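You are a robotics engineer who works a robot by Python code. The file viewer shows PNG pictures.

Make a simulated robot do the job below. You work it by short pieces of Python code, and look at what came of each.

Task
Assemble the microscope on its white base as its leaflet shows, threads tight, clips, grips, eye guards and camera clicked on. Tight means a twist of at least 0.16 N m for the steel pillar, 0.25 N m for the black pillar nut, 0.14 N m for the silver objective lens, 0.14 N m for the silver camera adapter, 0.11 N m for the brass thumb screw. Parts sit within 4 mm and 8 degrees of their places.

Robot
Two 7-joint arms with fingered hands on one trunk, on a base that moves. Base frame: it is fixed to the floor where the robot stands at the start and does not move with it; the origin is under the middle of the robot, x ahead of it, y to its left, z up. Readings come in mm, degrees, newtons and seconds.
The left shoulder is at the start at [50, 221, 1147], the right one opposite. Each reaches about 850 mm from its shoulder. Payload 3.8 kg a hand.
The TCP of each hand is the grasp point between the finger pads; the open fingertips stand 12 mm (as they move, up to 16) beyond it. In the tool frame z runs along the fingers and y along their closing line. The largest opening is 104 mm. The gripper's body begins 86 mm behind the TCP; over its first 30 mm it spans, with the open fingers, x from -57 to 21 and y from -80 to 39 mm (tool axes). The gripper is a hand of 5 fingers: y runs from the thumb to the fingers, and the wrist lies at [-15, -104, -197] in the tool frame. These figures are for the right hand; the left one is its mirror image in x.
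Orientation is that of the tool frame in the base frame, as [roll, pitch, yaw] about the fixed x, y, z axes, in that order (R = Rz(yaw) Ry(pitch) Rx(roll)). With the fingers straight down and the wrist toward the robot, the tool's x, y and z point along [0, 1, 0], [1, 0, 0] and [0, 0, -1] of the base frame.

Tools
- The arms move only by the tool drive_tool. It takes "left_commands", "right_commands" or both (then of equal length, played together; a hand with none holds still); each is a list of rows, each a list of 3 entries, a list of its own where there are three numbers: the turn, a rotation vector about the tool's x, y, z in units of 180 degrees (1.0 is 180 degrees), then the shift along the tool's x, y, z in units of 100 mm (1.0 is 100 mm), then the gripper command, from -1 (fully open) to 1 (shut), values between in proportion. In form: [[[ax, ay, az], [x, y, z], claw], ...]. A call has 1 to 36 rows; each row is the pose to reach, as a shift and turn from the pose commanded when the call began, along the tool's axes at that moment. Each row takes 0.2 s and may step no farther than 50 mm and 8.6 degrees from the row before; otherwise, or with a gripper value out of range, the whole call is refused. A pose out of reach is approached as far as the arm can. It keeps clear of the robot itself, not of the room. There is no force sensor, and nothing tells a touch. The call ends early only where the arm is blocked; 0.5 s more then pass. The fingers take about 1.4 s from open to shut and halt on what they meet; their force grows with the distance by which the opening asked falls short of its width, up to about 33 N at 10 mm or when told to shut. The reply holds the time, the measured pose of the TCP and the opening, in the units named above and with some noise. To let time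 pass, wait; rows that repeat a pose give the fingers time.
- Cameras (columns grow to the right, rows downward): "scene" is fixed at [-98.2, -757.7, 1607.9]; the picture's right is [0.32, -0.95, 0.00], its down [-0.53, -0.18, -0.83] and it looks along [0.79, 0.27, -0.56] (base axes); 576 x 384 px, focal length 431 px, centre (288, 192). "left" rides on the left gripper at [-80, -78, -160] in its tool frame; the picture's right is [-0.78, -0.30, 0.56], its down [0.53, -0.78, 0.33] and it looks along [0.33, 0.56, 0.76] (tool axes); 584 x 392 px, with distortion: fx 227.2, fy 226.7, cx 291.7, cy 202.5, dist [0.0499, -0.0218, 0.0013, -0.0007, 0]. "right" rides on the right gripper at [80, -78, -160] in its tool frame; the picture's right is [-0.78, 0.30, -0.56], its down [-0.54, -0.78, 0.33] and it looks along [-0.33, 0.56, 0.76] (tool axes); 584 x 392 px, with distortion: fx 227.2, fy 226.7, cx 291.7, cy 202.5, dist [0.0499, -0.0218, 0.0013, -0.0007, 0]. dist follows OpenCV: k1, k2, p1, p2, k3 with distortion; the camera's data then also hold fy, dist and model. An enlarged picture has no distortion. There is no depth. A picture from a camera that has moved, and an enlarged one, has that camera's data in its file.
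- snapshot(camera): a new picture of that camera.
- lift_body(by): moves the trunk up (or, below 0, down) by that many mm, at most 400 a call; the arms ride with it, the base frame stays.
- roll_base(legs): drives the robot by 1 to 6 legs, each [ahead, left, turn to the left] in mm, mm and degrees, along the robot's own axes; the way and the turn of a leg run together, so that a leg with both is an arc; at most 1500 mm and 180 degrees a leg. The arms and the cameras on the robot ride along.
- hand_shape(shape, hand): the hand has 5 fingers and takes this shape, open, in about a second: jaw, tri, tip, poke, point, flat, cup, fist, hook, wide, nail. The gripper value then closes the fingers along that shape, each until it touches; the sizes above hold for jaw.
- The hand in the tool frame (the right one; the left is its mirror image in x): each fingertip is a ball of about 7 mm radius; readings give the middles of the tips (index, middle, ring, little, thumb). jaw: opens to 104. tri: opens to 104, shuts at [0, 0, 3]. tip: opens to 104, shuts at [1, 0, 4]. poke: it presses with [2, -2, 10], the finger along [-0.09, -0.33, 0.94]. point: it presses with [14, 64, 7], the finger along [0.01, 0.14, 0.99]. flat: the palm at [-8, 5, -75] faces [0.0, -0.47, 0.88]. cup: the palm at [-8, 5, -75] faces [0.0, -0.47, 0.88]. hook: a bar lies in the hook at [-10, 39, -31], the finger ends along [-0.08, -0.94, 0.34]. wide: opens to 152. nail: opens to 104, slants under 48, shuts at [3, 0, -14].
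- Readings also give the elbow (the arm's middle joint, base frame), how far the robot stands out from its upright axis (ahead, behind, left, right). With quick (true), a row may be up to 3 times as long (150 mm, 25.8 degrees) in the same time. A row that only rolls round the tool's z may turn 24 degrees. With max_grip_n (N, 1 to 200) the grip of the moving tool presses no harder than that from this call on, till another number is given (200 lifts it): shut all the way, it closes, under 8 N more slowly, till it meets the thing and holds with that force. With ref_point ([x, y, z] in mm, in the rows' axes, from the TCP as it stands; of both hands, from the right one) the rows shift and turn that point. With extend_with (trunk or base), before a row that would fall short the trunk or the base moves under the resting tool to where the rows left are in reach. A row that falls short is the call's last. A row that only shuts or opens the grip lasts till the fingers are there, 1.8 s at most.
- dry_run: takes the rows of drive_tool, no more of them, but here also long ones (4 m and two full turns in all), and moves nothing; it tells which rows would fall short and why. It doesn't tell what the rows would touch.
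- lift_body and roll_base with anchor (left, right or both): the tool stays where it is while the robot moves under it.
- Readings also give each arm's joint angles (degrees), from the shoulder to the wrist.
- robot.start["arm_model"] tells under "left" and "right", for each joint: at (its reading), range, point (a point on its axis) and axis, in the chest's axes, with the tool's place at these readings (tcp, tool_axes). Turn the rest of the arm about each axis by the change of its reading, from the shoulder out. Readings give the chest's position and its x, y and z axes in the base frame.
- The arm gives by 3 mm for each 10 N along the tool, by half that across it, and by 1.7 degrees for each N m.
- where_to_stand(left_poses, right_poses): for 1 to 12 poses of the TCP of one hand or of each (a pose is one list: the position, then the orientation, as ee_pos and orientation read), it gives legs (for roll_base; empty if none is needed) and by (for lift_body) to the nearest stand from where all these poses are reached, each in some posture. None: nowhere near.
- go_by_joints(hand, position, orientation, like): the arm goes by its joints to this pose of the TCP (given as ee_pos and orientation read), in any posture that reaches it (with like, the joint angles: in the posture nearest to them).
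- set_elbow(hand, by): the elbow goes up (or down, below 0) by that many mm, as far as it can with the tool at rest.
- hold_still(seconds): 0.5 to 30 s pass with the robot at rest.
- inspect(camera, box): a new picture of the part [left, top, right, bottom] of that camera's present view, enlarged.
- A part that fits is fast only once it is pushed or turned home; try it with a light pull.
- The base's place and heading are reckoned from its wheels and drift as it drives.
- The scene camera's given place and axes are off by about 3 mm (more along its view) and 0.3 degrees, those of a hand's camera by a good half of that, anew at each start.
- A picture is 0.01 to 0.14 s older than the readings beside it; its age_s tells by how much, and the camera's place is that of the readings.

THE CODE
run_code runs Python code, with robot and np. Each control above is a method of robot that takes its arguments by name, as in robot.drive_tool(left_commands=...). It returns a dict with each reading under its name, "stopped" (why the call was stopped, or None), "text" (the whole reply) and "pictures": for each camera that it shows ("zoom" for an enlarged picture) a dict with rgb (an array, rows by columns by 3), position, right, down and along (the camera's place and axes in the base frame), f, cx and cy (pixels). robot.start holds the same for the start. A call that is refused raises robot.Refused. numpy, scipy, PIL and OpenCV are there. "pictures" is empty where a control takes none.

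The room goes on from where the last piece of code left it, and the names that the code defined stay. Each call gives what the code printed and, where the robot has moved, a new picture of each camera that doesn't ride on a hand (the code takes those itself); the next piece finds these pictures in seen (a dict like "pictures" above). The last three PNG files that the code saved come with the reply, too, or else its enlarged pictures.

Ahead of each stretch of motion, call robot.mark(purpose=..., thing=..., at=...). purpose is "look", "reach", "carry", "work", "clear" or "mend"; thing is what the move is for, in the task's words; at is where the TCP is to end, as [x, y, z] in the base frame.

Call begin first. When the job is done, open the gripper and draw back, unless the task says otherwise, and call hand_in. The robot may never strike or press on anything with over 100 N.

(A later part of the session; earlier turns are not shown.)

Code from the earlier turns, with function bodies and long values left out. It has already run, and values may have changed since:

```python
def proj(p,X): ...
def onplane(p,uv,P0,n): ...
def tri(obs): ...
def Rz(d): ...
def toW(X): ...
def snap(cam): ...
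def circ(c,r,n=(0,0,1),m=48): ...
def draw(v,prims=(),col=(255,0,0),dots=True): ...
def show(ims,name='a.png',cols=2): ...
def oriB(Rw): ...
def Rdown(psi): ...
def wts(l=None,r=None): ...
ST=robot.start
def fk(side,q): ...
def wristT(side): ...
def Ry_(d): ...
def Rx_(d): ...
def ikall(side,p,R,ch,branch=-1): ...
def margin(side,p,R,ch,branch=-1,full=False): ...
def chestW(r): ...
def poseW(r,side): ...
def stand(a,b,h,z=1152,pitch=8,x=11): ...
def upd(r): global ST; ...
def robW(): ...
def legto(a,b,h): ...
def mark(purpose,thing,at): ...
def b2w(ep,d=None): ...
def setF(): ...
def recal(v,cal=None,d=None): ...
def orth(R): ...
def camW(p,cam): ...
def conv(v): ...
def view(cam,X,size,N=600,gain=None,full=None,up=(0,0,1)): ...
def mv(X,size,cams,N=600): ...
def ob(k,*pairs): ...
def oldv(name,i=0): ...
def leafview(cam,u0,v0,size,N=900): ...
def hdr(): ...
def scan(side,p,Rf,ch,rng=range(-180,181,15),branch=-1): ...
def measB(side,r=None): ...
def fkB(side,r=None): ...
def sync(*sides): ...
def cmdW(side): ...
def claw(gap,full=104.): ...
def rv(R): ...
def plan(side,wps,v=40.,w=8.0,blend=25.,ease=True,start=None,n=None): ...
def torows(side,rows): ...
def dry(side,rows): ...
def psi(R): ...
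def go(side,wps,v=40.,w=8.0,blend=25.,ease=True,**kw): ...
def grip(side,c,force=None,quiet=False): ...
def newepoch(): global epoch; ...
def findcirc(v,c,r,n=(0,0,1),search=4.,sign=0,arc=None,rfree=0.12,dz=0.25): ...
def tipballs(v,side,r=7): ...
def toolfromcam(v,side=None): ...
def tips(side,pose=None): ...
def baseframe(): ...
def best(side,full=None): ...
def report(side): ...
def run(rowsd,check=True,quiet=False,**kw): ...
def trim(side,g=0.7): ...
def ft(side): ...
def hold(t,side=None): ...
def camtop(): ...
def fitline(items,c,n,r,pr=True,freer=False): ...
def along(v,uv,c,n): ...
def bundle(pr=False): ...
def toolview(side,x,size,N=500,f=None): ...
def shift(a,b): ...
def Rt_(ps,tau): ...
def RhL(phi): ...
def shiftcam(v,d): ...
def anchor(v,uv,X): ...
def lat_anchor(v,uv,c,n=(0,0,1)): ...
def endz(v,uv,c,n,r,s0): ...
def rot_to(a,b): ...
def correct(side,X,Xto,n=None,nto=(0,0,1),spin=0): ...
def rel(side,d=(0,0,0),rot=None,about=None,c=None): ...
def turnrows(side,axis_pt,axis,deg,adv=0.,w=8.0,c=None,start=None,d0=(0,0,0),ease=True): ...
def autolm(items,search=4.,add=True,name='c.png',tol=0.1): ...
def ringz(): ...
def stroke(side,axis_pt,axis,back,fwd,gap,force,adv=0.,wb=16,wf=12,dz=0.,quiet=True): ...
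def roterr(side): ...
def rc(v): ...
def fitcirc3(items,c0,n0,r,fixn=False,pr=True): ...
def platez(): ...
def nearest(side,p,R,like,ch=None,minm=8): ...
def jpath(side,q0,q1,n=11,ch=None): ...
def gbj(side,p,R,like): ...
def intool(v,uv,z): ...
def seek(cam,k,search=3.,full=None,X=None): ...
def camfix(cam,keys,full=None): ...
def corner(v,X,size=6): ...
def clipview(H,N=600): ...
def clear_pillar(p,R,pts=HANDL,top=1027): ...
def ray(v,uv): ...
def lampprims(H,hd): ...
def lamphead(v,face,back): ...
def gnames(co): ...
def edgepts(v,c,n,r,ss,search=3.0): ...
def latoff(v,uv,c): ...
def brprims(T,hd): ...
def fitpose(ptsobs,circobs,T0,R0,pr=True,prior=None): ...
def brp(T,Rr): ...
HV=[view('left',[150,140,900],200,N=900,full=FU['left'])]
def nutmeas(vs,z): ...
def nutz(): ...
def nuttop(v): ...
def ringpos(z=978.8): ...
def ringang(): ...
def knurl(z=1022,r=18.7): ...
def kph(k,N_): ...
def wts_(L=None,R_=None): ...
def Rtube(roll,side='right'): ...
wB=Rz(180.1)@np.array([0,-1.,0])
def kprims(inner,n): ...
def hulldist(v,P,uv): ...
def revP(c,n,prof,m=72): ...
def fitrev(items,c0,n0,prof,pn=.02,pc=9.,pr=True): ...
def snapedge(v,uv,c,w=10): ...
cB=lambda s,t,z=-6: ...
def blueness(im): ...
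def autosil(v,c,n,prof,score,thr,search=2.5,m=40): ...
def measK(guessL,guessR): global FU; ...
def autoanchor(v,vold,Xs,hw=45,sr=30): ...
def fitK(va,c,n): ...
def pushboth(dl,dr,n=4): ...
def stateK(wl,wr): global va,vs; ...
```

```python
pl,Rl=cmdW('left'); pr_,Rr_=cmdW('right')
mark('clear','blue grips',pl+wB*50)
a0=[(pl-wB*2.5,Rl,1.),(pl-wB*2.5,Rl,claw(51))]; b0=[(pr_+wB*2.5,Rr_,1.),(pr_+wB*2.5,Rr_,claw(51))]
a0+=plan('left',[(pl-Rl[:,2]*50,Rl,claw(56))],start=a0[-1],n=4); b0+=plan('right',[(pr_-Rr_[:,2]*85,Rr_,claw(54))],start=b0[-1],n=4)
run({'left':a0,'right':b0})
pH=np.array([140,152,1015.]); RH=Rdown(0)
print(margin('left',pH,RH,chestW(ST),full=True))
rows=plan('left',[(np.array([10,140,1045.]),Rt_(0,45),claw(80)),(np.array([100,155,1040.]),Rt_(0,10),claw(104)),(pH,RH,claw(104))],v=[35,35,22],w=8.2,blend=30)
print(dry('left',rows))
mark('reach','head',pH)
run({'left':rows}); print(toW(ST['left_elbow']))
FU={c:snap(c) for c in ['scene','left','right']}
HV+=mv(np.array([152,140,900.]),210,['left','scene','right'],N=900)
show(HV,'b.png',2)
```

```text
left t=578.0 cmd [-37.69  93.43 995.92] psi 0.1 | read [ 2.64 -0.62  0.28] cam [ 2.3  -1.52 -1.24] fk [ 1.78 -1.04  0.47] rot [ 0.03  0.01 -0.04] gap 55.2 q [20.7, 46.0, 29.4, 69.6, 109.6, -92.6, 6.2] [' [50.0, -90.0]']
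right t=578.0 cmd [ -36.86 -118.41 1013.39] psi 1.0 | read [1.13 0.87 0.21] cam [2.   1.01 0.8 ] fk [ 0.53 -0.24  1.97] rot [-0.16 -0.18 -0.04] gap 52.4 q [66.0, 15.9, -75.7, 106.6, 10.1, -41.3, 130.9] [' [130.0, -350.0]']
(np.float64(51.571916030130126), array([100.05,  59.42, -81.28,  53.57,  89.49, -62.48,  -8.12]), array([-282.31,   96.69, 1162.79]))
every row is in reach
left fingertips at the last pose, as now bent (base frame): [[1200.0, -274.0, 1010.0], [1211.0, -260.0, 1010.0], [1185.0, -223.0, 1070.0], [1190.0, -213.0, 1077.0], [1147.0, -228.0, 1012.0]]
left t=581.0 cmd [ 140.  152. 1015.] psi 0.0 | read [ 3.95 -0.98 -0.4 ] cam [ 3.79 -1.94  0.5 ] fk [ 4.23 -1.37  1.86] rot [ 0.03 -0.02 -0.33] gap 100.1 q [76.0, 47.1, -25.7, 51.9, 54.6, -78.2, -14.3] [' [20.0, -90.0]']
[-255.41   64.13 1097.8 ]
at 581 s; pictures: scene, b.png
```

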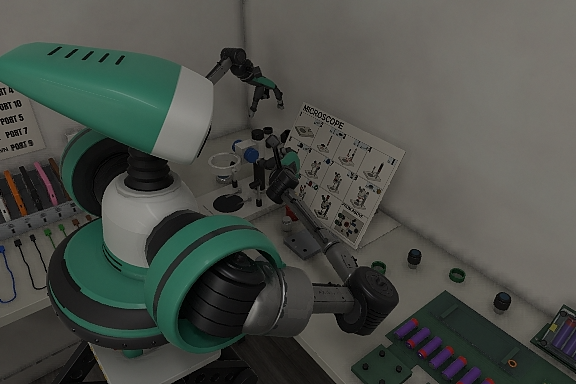

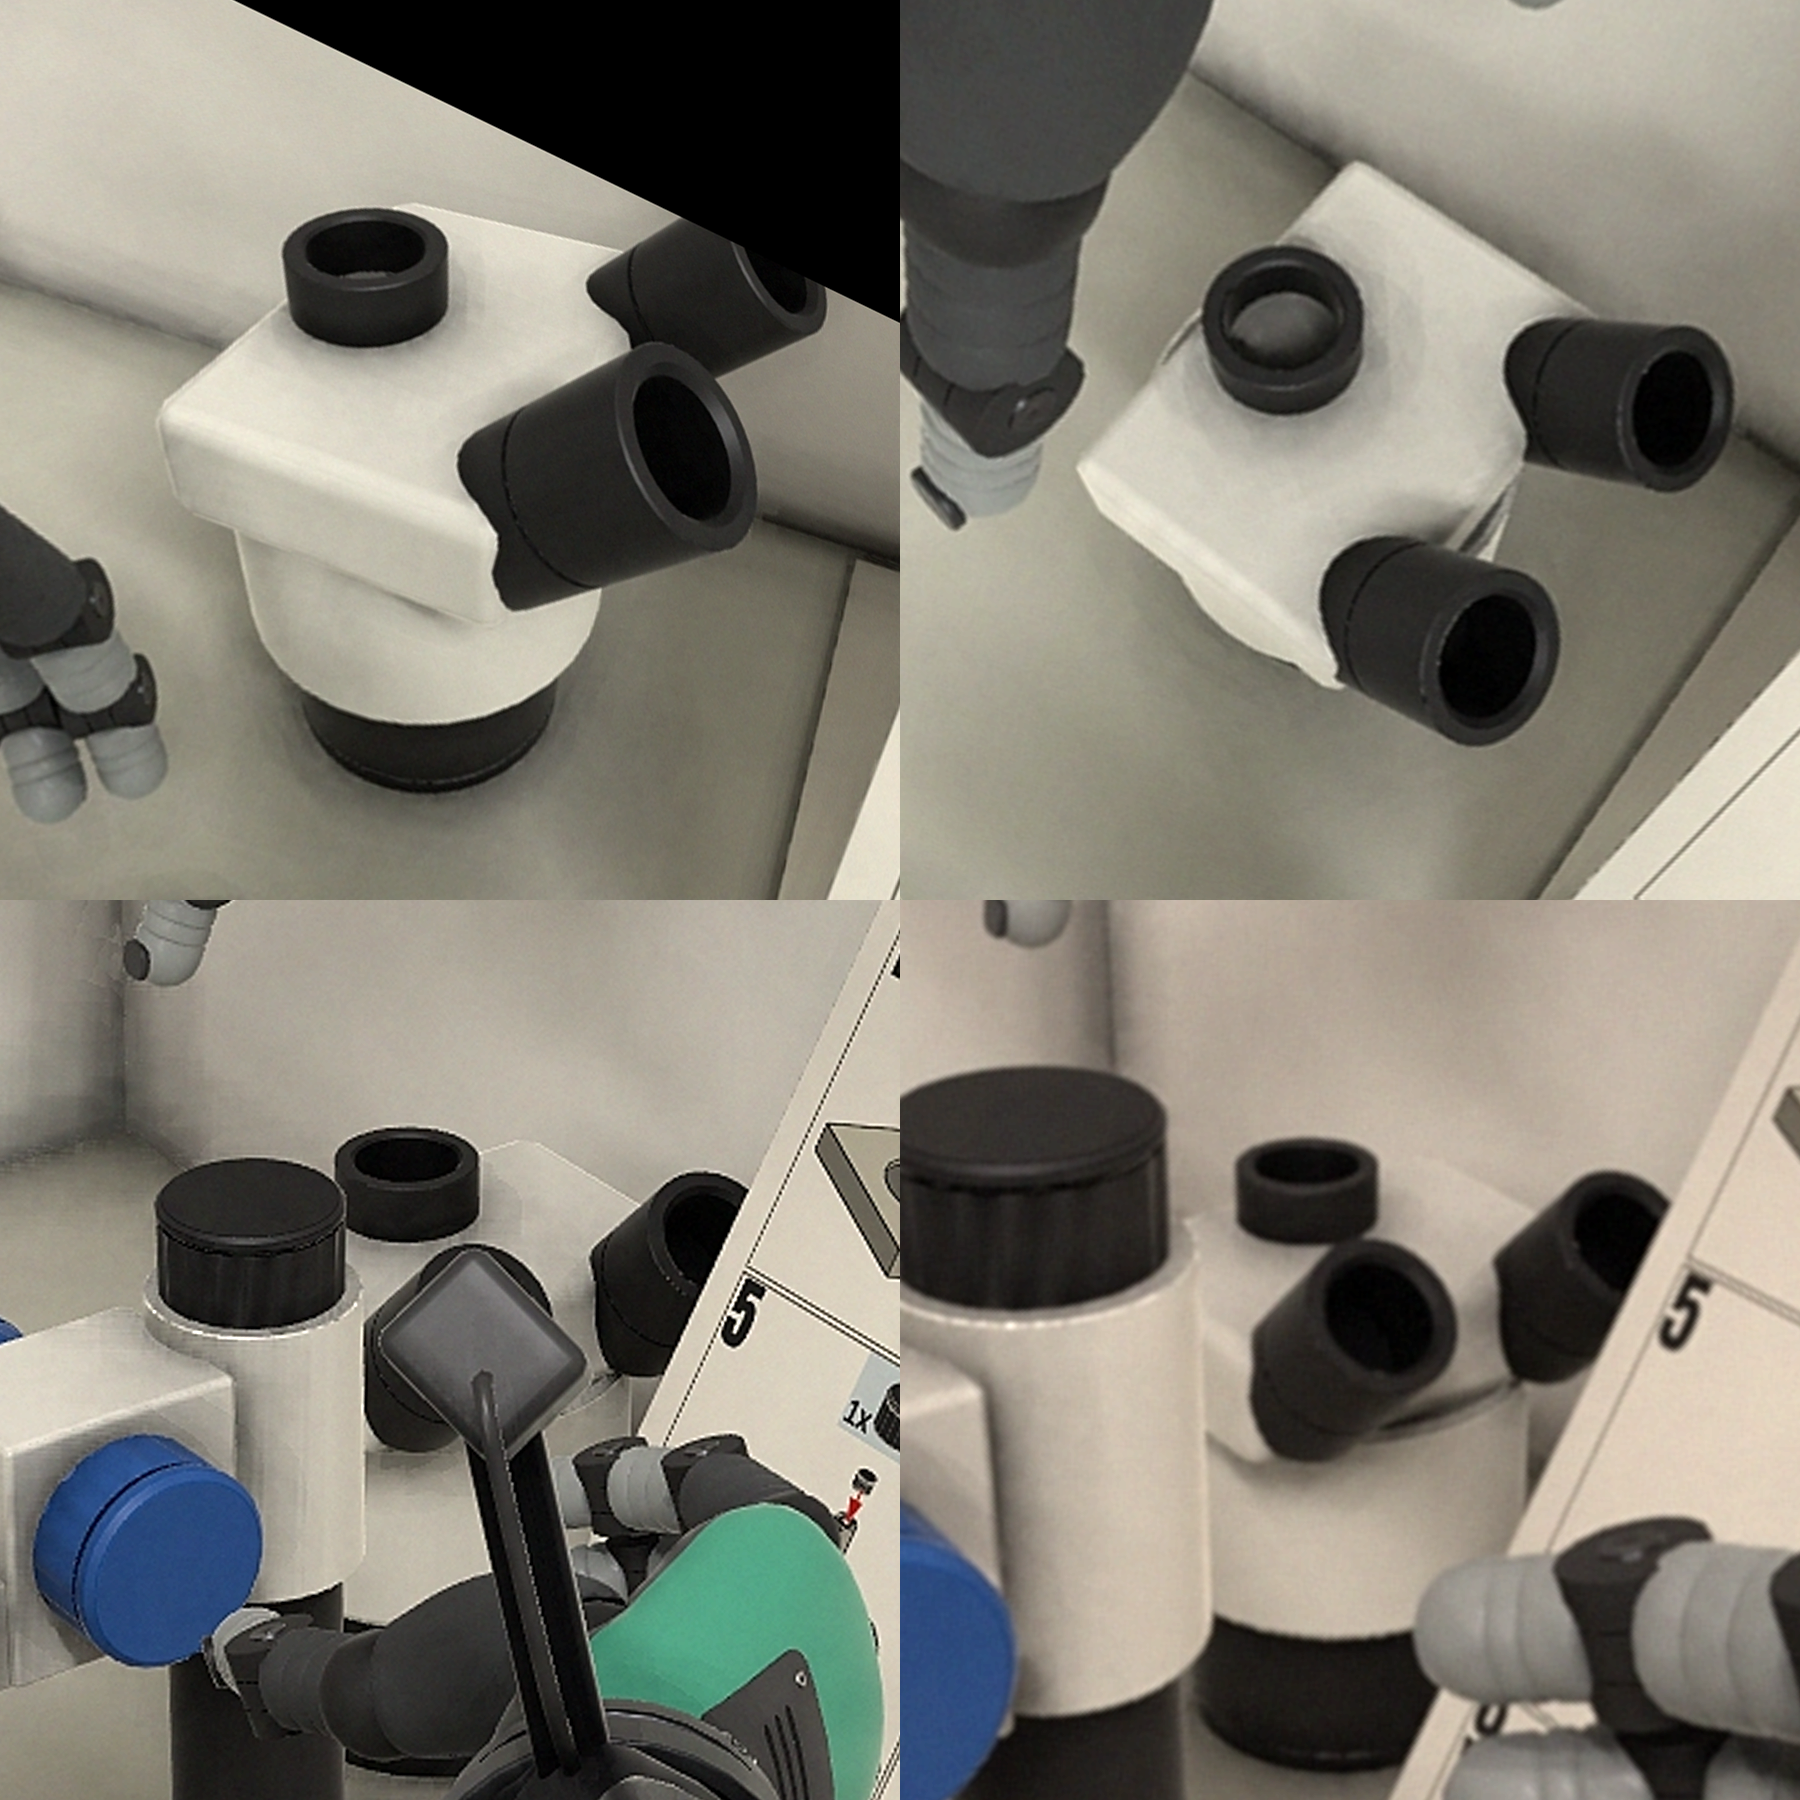

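```python
port=tri([(HV[0],(366,249)),(HV[1],(383,311)),(HV[2],(408,262)),(HV[3],(408,265))]); print(port)
Hs=[shiftcam(v,anchor(v,u,port[0])) for v,u in zip(HV,[(366,249),(383,311),(408,262),(408,265)])]
tA=tri([(Hs[0],(683,446)),(Hs[1],(588,655)),(Hs[3],(483,415))]); tB_=tri([(Hs[1],(773,408)),(Hs[2],(712,332)),(Hs[3],(722,325))]); print(tA,tB_)
c1=tri([(Hs[0],(166,412)),(Hs[1],(183,466))]); c2=tri([(Hs[0],(412,202)),(Hs[1],(457,160)),(Hs[2],(522,239))]); c3=tri([(Hs[0],(497,540)),(Hs[1],(436,668))]); print(c1,c2,c3)
print(onplane(Hs[0],(180,506),c1[0],[1,0,0]),onplane(Hs[0],(492,622),c1[0],[1,0,0]))
bd=fitrev([(Hs[0],[(238,560),(253,625),(597,620),(420,724),(300,690),(550,685)]),(Hs[3],[(626,560),(470,740),(330,722)]),(Hs[1],[(272,340),(596,550)])],[153,147,846.5],[0,0,1],[(0,46),(50,46)],pn=.001)
bb=fitrev([(Hs[0],[(303,715),(557,700),(430,793),(340,765),(520,762)]),(Hs[3],[(296,790),(430,869),(340,850)]),(Hs[2],[(440,877)])],[153,147,801.5],[0,0,1],[(0,37.5),(45,37.5)],pn=.001)
# tube axis from silhouettes
ta=fitline([(Hs[0],u) for u in[(520,402),(600,362),(610,585),(690,557)]]+[(Hs[1],u) for u in[(520,539),(590,558),(480,697),(540,732)]]+[(Hs[3],u) for u in[(385,385),(510,490)]],tA[0],np.array([0,-.7,.7]),16.5,freer=True)
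```

```text
(array([155.13, 161.12, 939.98]), array([1.98, 0.8 , 0.46, 1.35]))
(array([122.41,  85.17, 940.86]), array([0.46, 0.52, 0.61])) (array([184.65,  84.27, 944.78]), array([0.84, 0.71, 0.63]))
(array([106.03, 175.94, 927.11]), array([0.14, 0.14])) (array([200.2 , 176.23, 927.67]), array([1.15, 0.83, 1.05])) (array([104.97, 108.29, 925.75]), array([0.22, 0.22]))
[106.03 178.53 901.83] [106.03 109.17 903.49]
c [154.7  148.86 845.69] n [ 0. -0.  1.] res [ 0.6  0.4  0.2 -1.2 -0.  -0.4 -0.1  0.5 -0.  -0.3  0.5]
c [154.39 148.04 802.35] n [-0.  0.  1.] res [ 1.1  0.3 -0.3  0.3  0.1 -1.  -0.5  0.2  0.2]
line [121.81  86.06 941.75] [ 0.   -0.7   0.71] 16.75 res [ 0.46 -0.04  0.43  0.01 -0.43  0.12 -0.58  0.19 -0.08 -0.08]
at 581 s; pictures: none, as the robot has not moved
```

```python
HC=np.array([154.1,148.,801.5]); hH=-90.6
def headprims(B,Rr):
    """B: centre of the bottom; Rr: x = where the tubes point"""
    f_=lambda X:B+Rr@np.array(X,float); nn=Rr[:,2]; tn=Rr@np.array([.707,0,.707])
    return [circ(B,37.5,nn),circ(f_([0,0,44.5]),46,nn),circ(f_([-13.3,0,138.5]),16.5,nn),circ(f_([63,31,141]),16.7,tn),circ(f_([63,-31,141]),16.7,tn),np.array([f_([x,y,126]) for x,y in[(40,47.3),(-28.5,47.3),(-28.5,-47.3),(40,-47.3)]])]
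gH=np.array([154.1,145,916.]); RH=Rdown(-0.4)
mark('reach','head',gH)
go('left',[(gH+[-3,1,33],RH,-1.)],v=22)
FU={c:snap(c) for c in ['scene','left','right']}
vs=mv(np.array([154,145,925.]),170,['left','scene','right'],N=900)
p,R=toolfromcam(FU['left']); tp_=np.array(ST['left_fingertips'])[[0,1,4]]; print(tp_)
show([draw(v,headprims(HC,Rz(hH))+[circ(p+R@t_,7,v['along']) for t_ in tp_]) for v in vs],'b.png',2)
print(intool(vs[0],proj(vs[0],findcirc(vs[0],[155,161.2,940],16.5,search=3)[0]),940))
```

```text
left t=582.3 cmd [151.1 146.  949. ] psi -0.4 | read [ 3.85 -1.23 -0.6 ] cam [ 2.35 -0.38 -1.04] fk [ 4.17 -1.62  1.99] rot [-0.06  0.03  0.14] gap 100.1 q [69.5, 45.2, -25.0, 50.2, 54.7, -71.0, -15.2] [' [20.0, -90.0]']
[[ -9.8  58.9   2.8]
 [  8.7  58.4   3.9]
 [  0.3 -58.5   1.6]]
(array([149.78, 159.94, 941.04]), array([152.14, 159.55, 940.  ]))
at 582 s; pictures: scene, b.png
```

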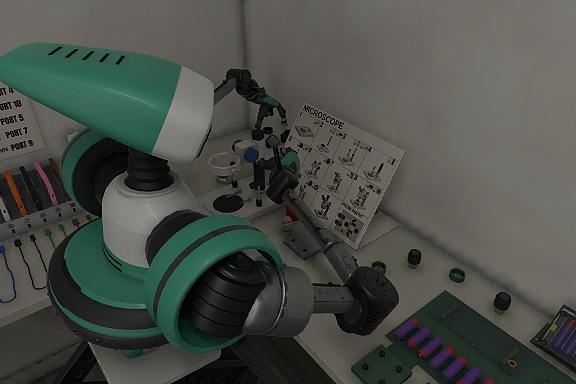

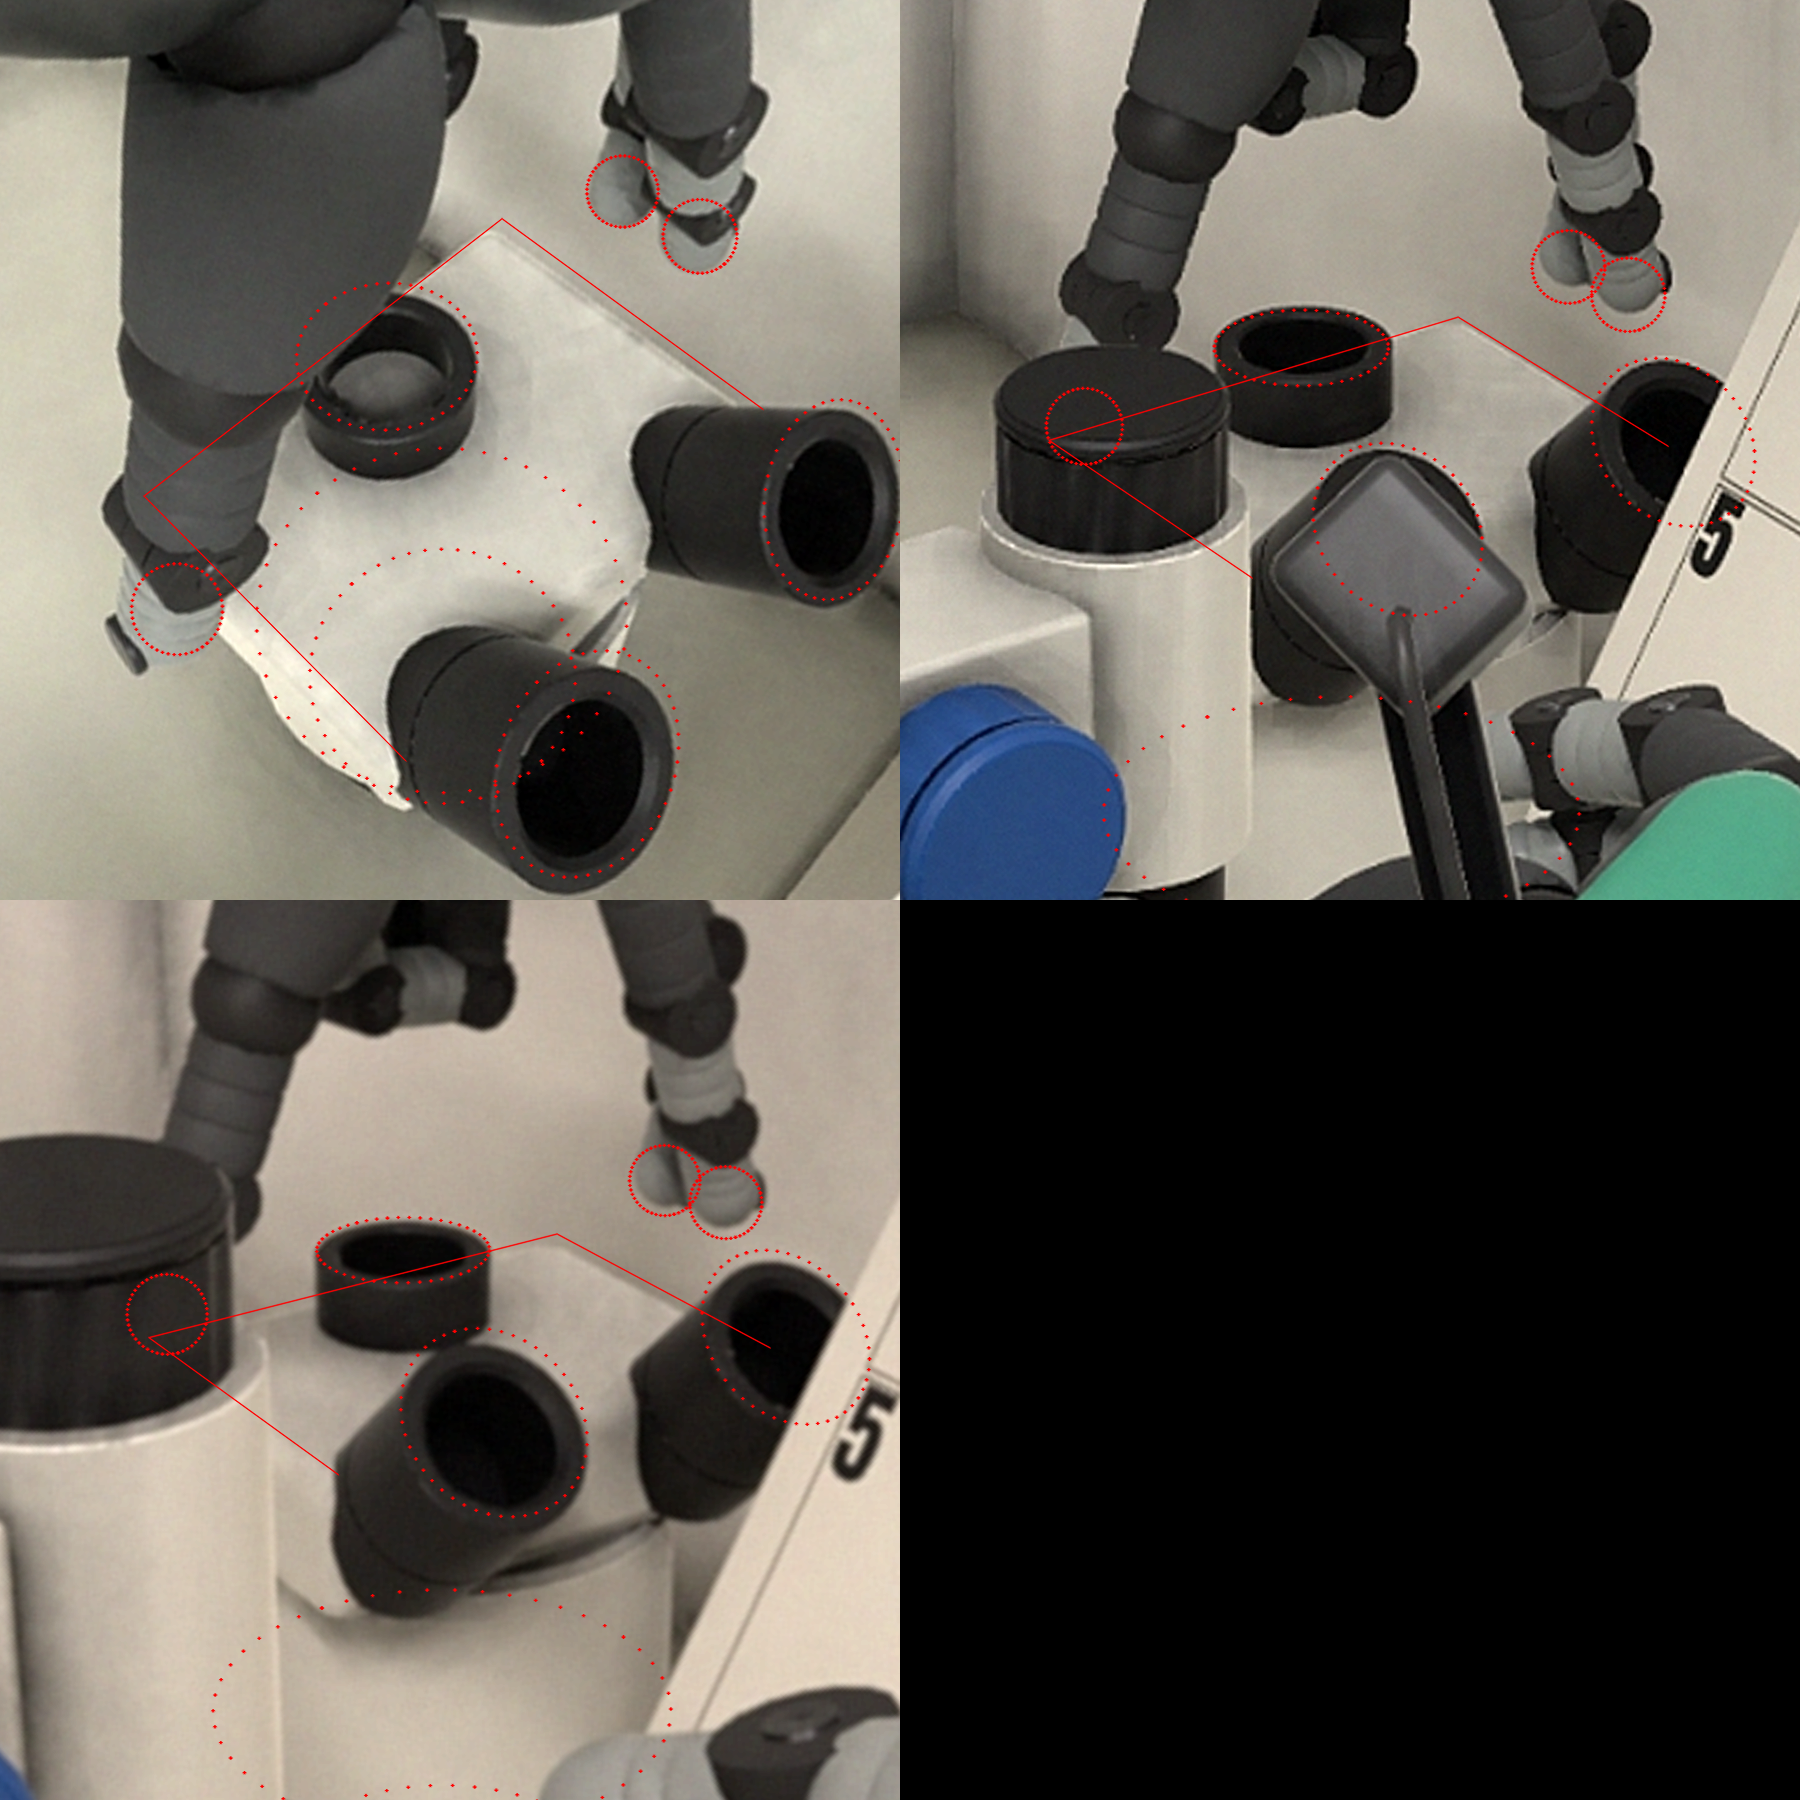

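```python
p,R=cmdW('left'); gH=np.array([150.5,146,915.5])
go('left',[(gH,RH,-1.)],v=12)
print(ft('left'))
grip('left',1,28); hold(0.6); print(ft('left'))
mark('carry','head',[-115,4,1050])
go('left',[(gH+[0,0,22],RH,None)],v=8); print(ft('left'))
FU={c:snap(c) for c in ['scene','left','right']}
vs=mv(np.array([154,140,900.]),220,['left','scene','right'],N=900)
show([draw(v,headprims(HC+[0,0,20],Rz(hH))) for v in vs],'b.png',2)
```

```text
left t=583.8 cmd [150.5 146.  915.5] psi -0.4 | read [ 5.84 -0.43  0.9 ] cam [ 4.28 -1.23  1.  ] fk [ 4.51 -1.29  3.59] rot [-0.12 -0.62 -0.01] gap 103.9 q [65.5, 45.0, -24.2, 50.2, 55.3, -67.1, -15.9] [' [20.0, -90.0]']
[ -8.8  60.4   1.6   8.7  58.4   3.9  25.2  -6.8 -55.    0.6 -59.8   1.3]
left t=584.5 cmd [150.5 146.  915.5] psi -0.4 | read [ 5.51 -0.29  0.4 ] cam [ 3.81 -1.03  0.55] fk [ 4.02 -0.93  2.82] rot [-0.18 -0.61 -0.01] gap 95.6 q [65.4, 45.0, -24.1, 50.2, 55.3, -67.1, -15.9] [' [20.0, -90.0]']
[ -9.9  58.6   3.3   9.7  56.1   3.6  24.9  -6.2 -59.4   0.7 -57.8   2.2]
left t=586.6 cmd [150.5 146.  937.5] psi -0.4 | read [ 3.54 -0.76  2.7 ] cam [ 1.84 -1.52  2.91] fk [ 2.94 -1.21  3.86] rot [-0.1  -0.19  0.01] gap 82.9 q [67.7, 45.4, -24.3, 51.0, 54.7, -70.1, -15.2] [' [20.0, -90.0]']
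[ -8.2  43.6   4.6   9.5  43.6   4.1  24.8  -5.7 -62.5  -1.2 -32.8   5.3]
at 587 s; pictures: scene, b.png
```

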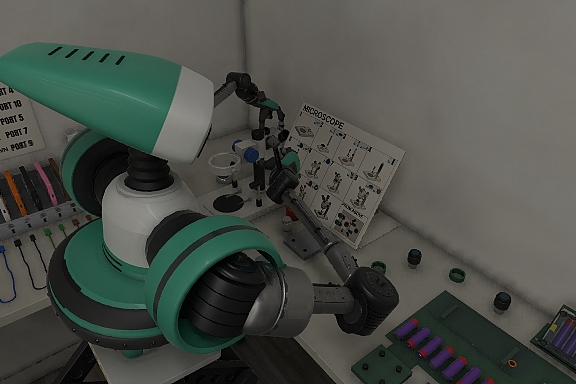

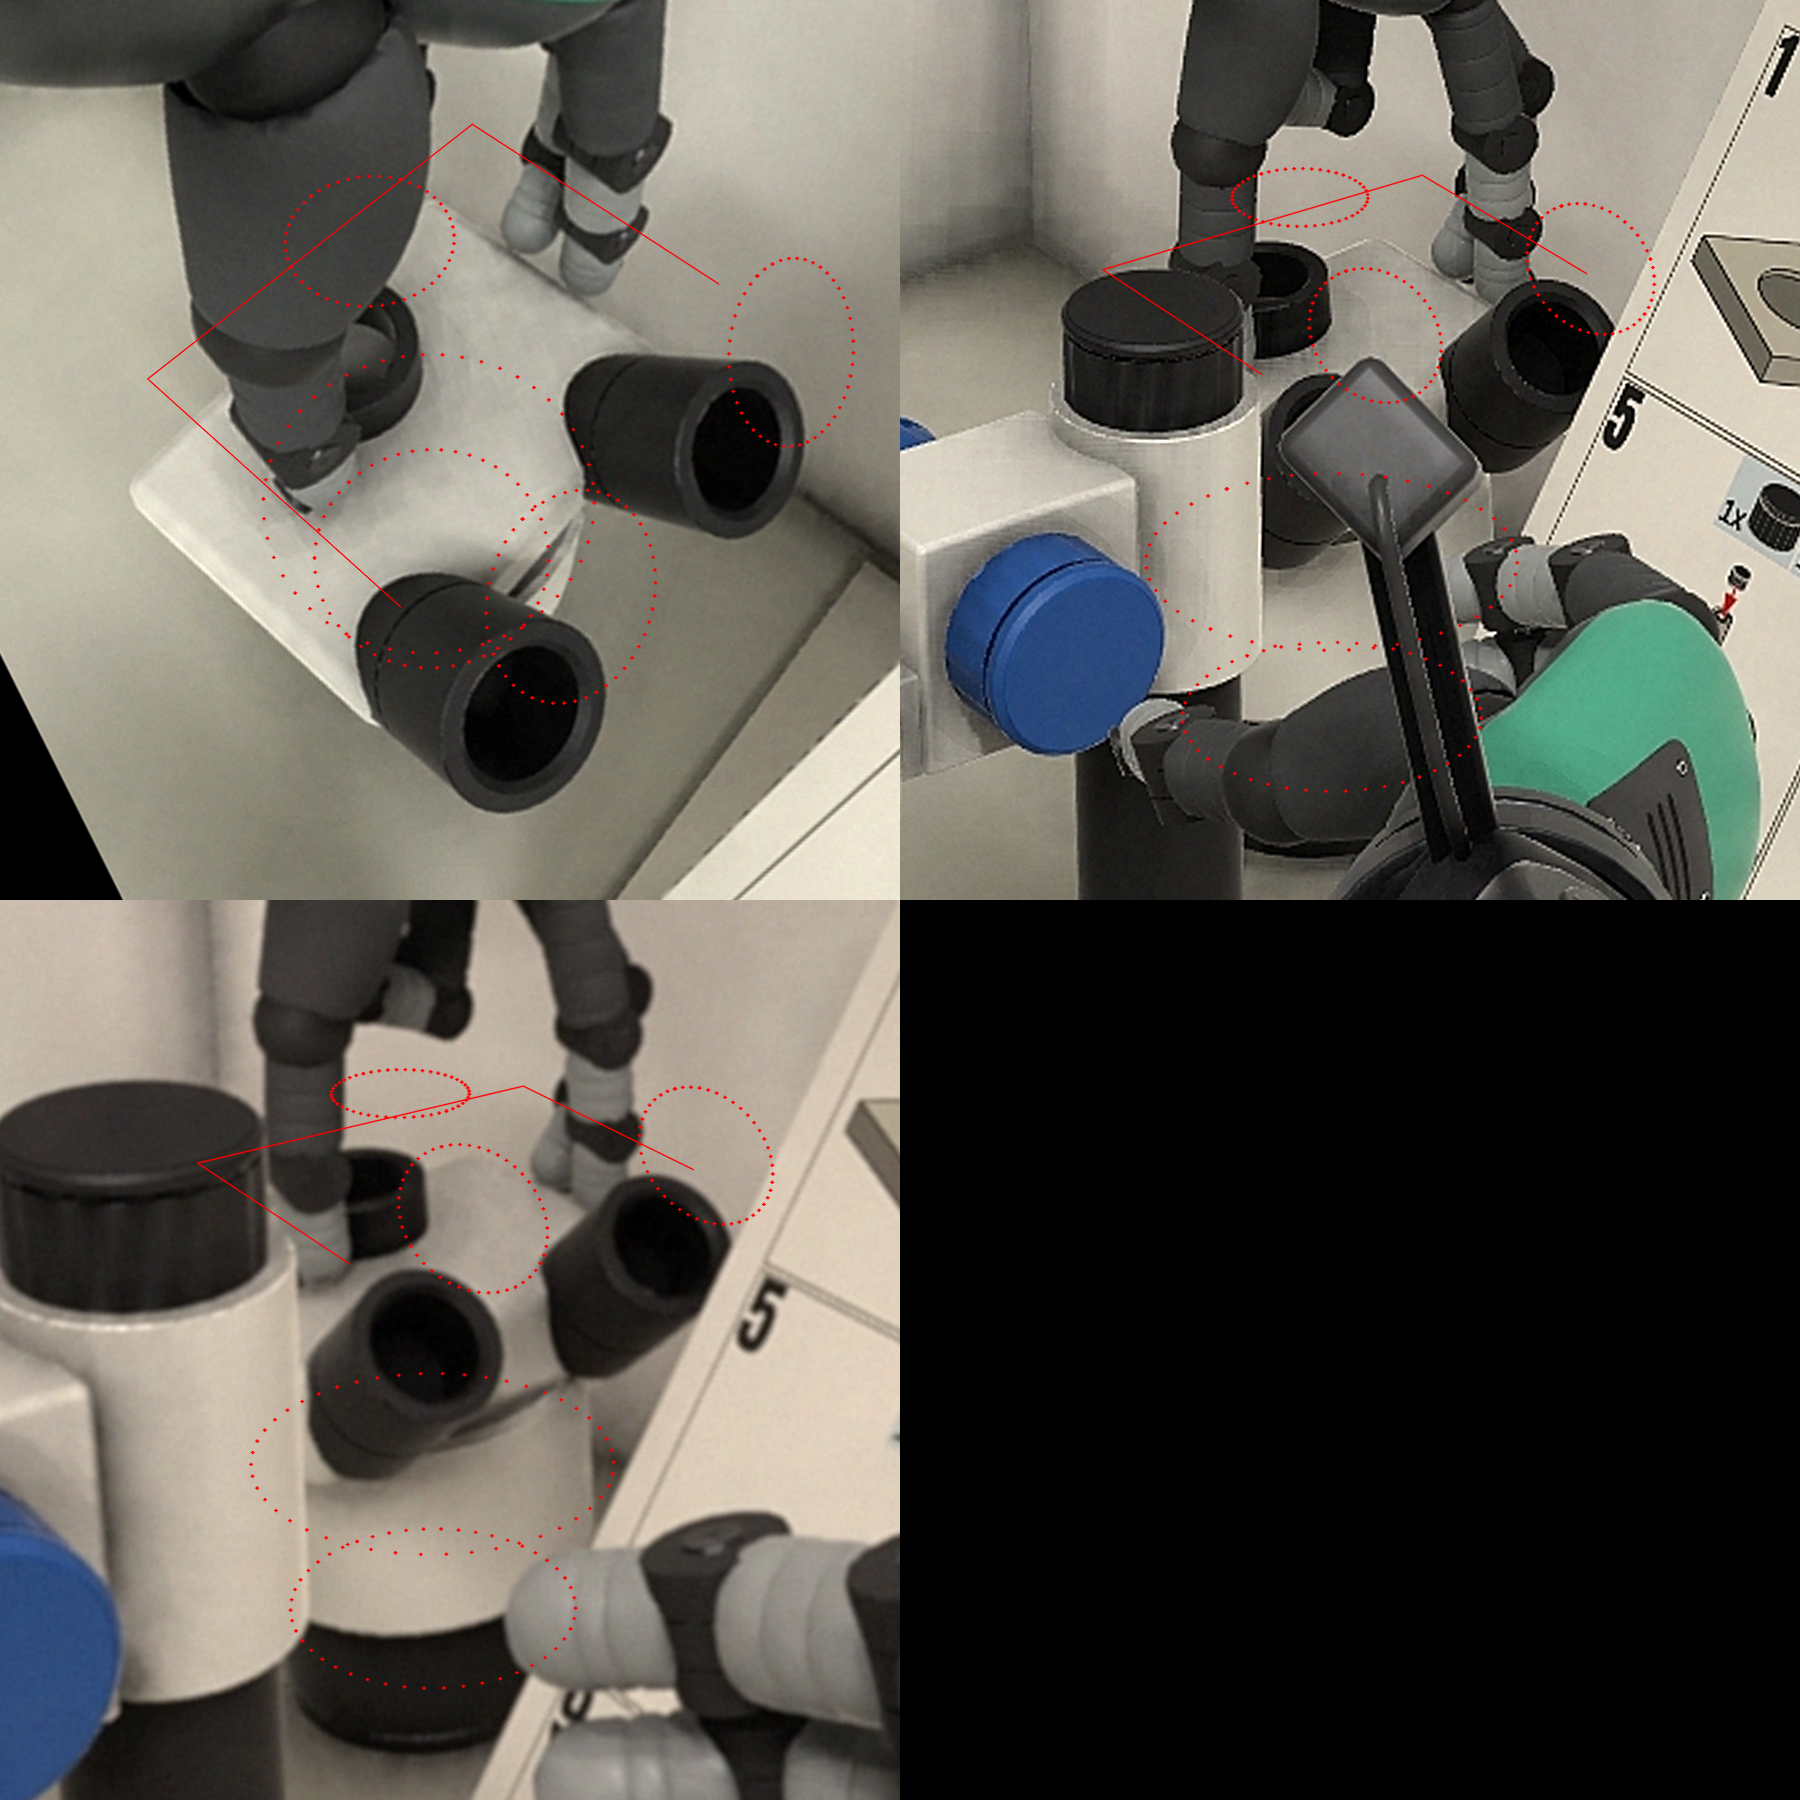

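```python
p,R=cmdW('left')
mark('mend','head',p+[-8,0,20])
go('left',[(p+[0,0,3],R,claw(98)),(p+[-8,0,18],R,-1.)],v=[3,8],blend=0,max_grip_n=14)
FU={c:snap(c) for c in ['scene','left','right']}
vs=mv(np.array([145,140,915.]),200,['left','scene','right'],N=900)
show([draw(v,headprims(HC+[-10,0,0],Rz(hH))) for v in vs],'b.png',2)
ch=chestW(ST)
for tau in (0,5,10): print(tau,[(s,round(margin('left',np.array([144,143,922.]),Rt_(s,tau),ch))) for s in(0,20,40,60,75,90)])
```

```text
left t=588.1 cmd [142.5 146.  955.5] psi -0.4 | read [ 3.14  0.5  -1.  ] cam [ 2.83 -0.07 -0.16] fk [ 2.88 -0.33 -0.32] rot [-0.07 -0.07  0.11] gap 97.2 q [67.7, 47.9, -25.8, 54.3, 56.8, -71.6, -13.3] [' [20.0, -90.0]']
0 [(0, 53), (20, 61), (40, 53), (60, 44), (75, 38), (90, 33)]
5 [(0, 49), (20, 60), (40, 56), (60, 47), (75, 40), (90, 35)]
10 [(0, 43), (20, 58), (40, 60), (60, 50), (75, 42), (90, 36)]
at 588 s; pictures: scene, b.png
```

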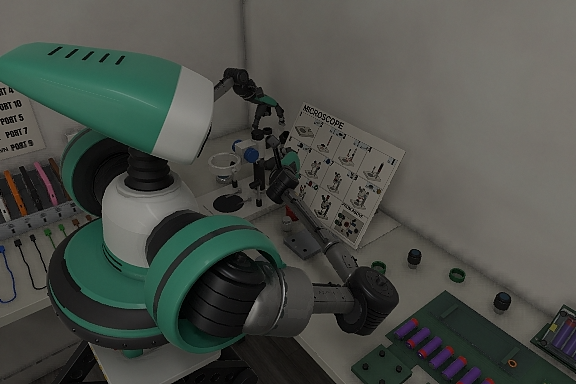

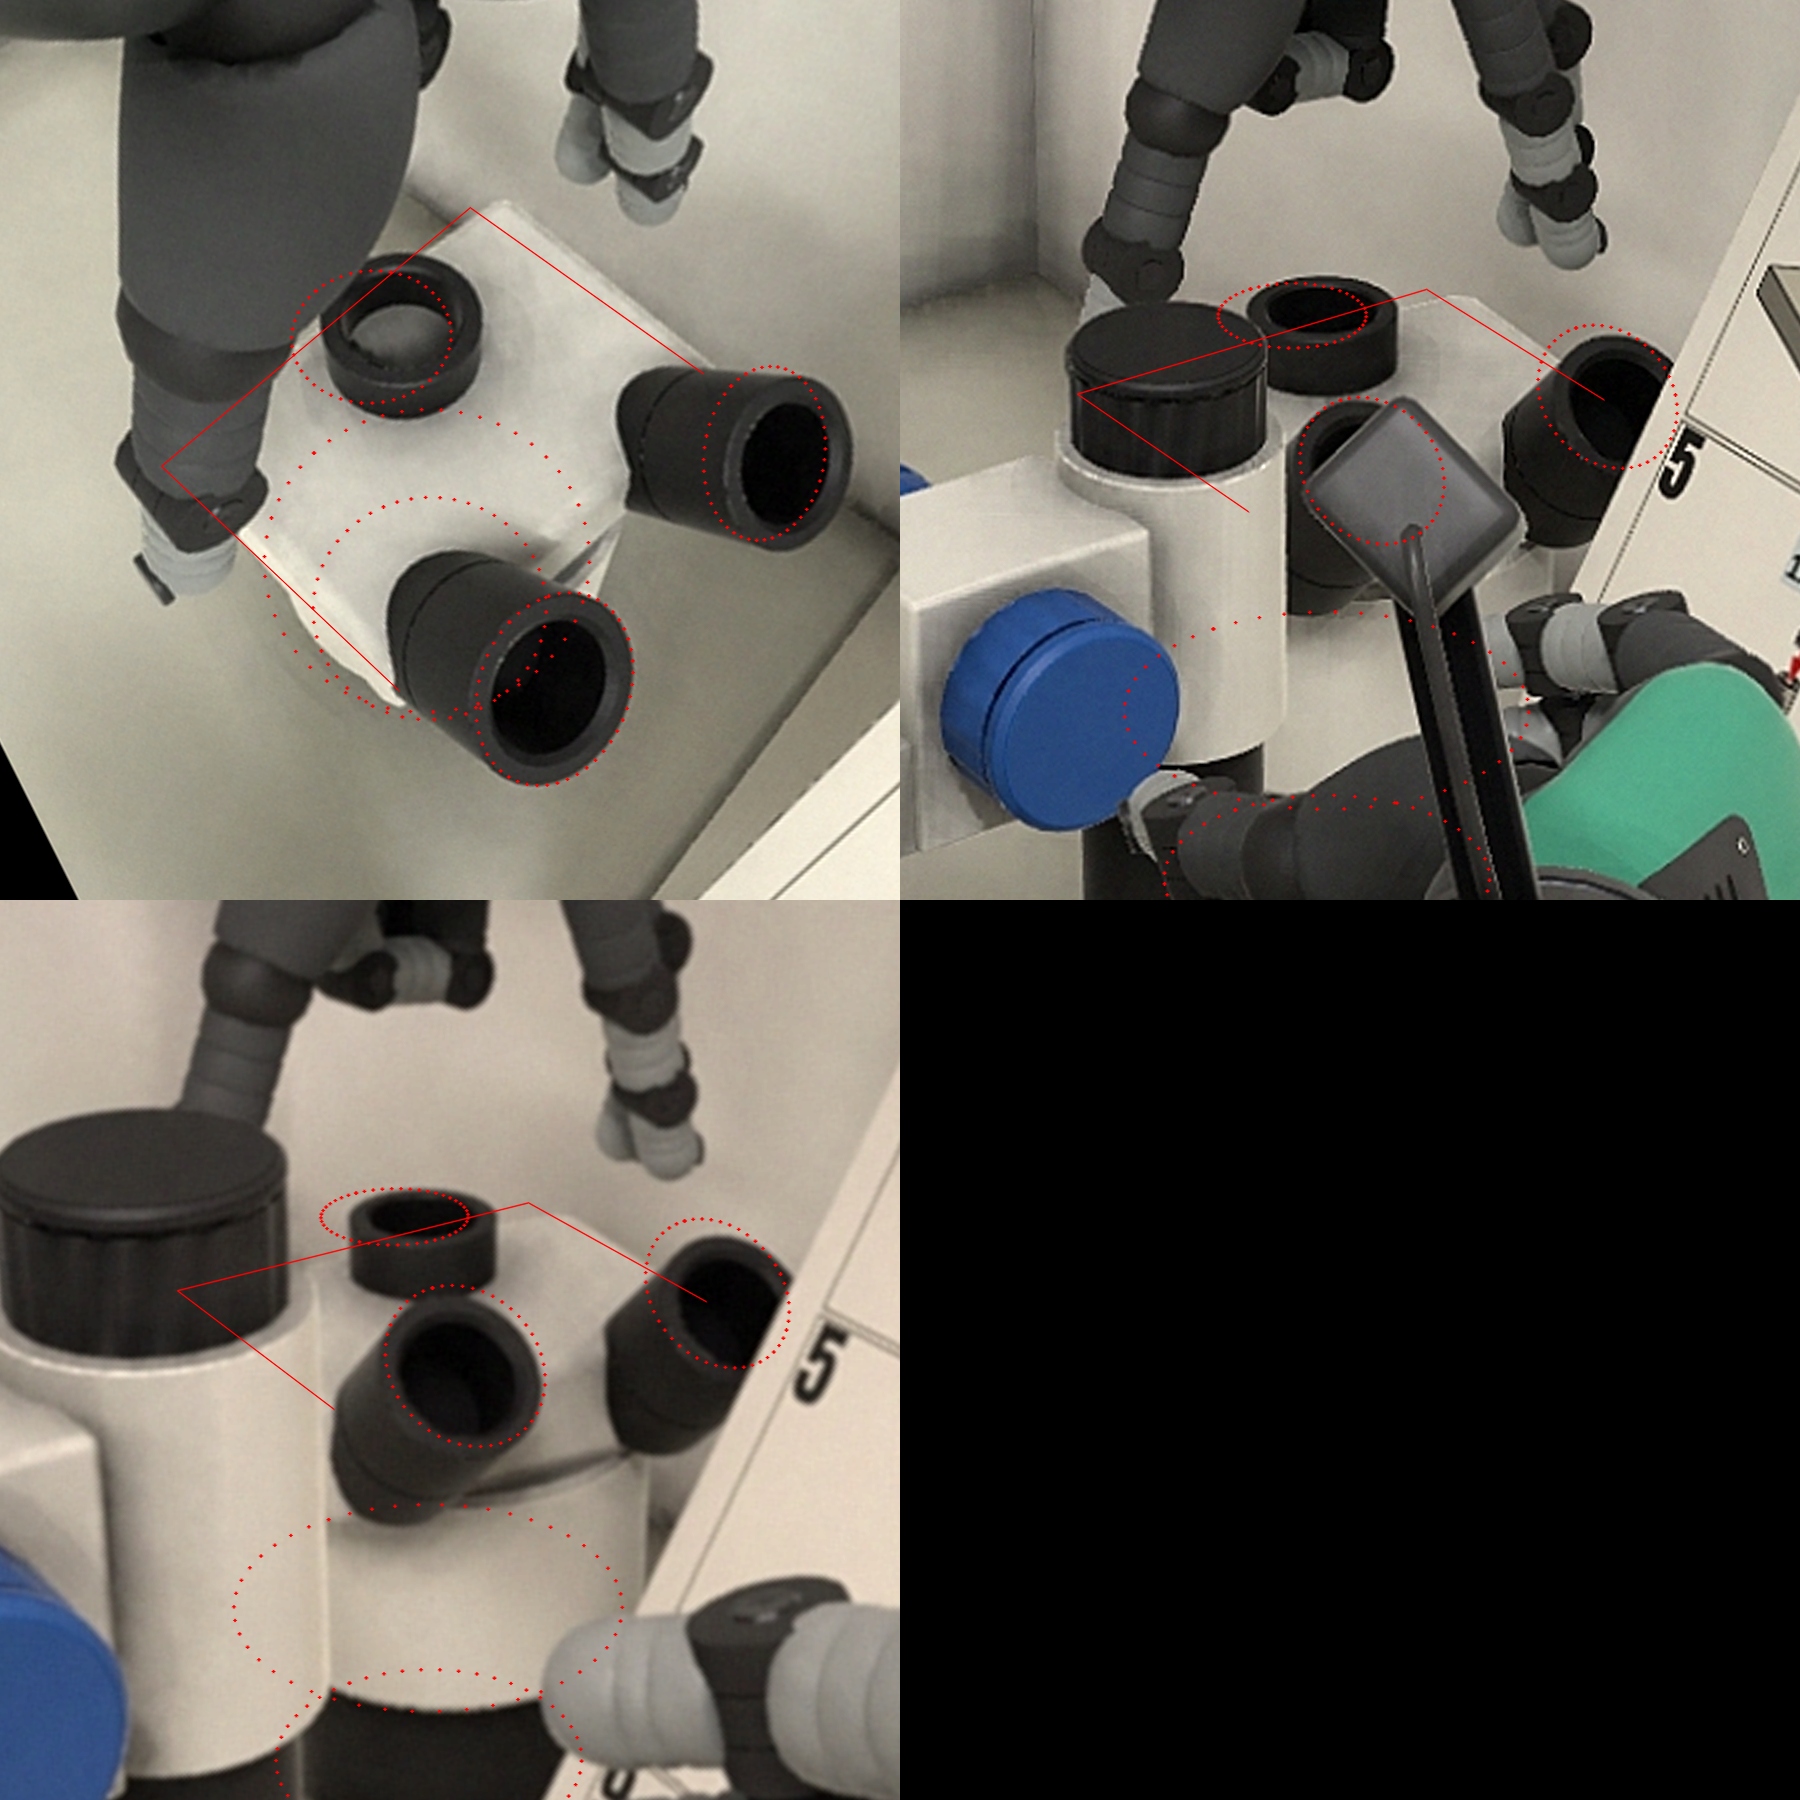

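```python
import inspect as _i
FU={c:snap(c) for c in ['left','scene','right']}
vs=mv([150,147,890],200,['left','scene','right'],N=900)
show([vs[0],vs[1]],'a.png'); show([vs[2]],'b.png'); show([FU['left'],FU['right'],FU['scene']],'c.png')
```

```text
at 588 s; pictures: a.png, b.png, c.png
```

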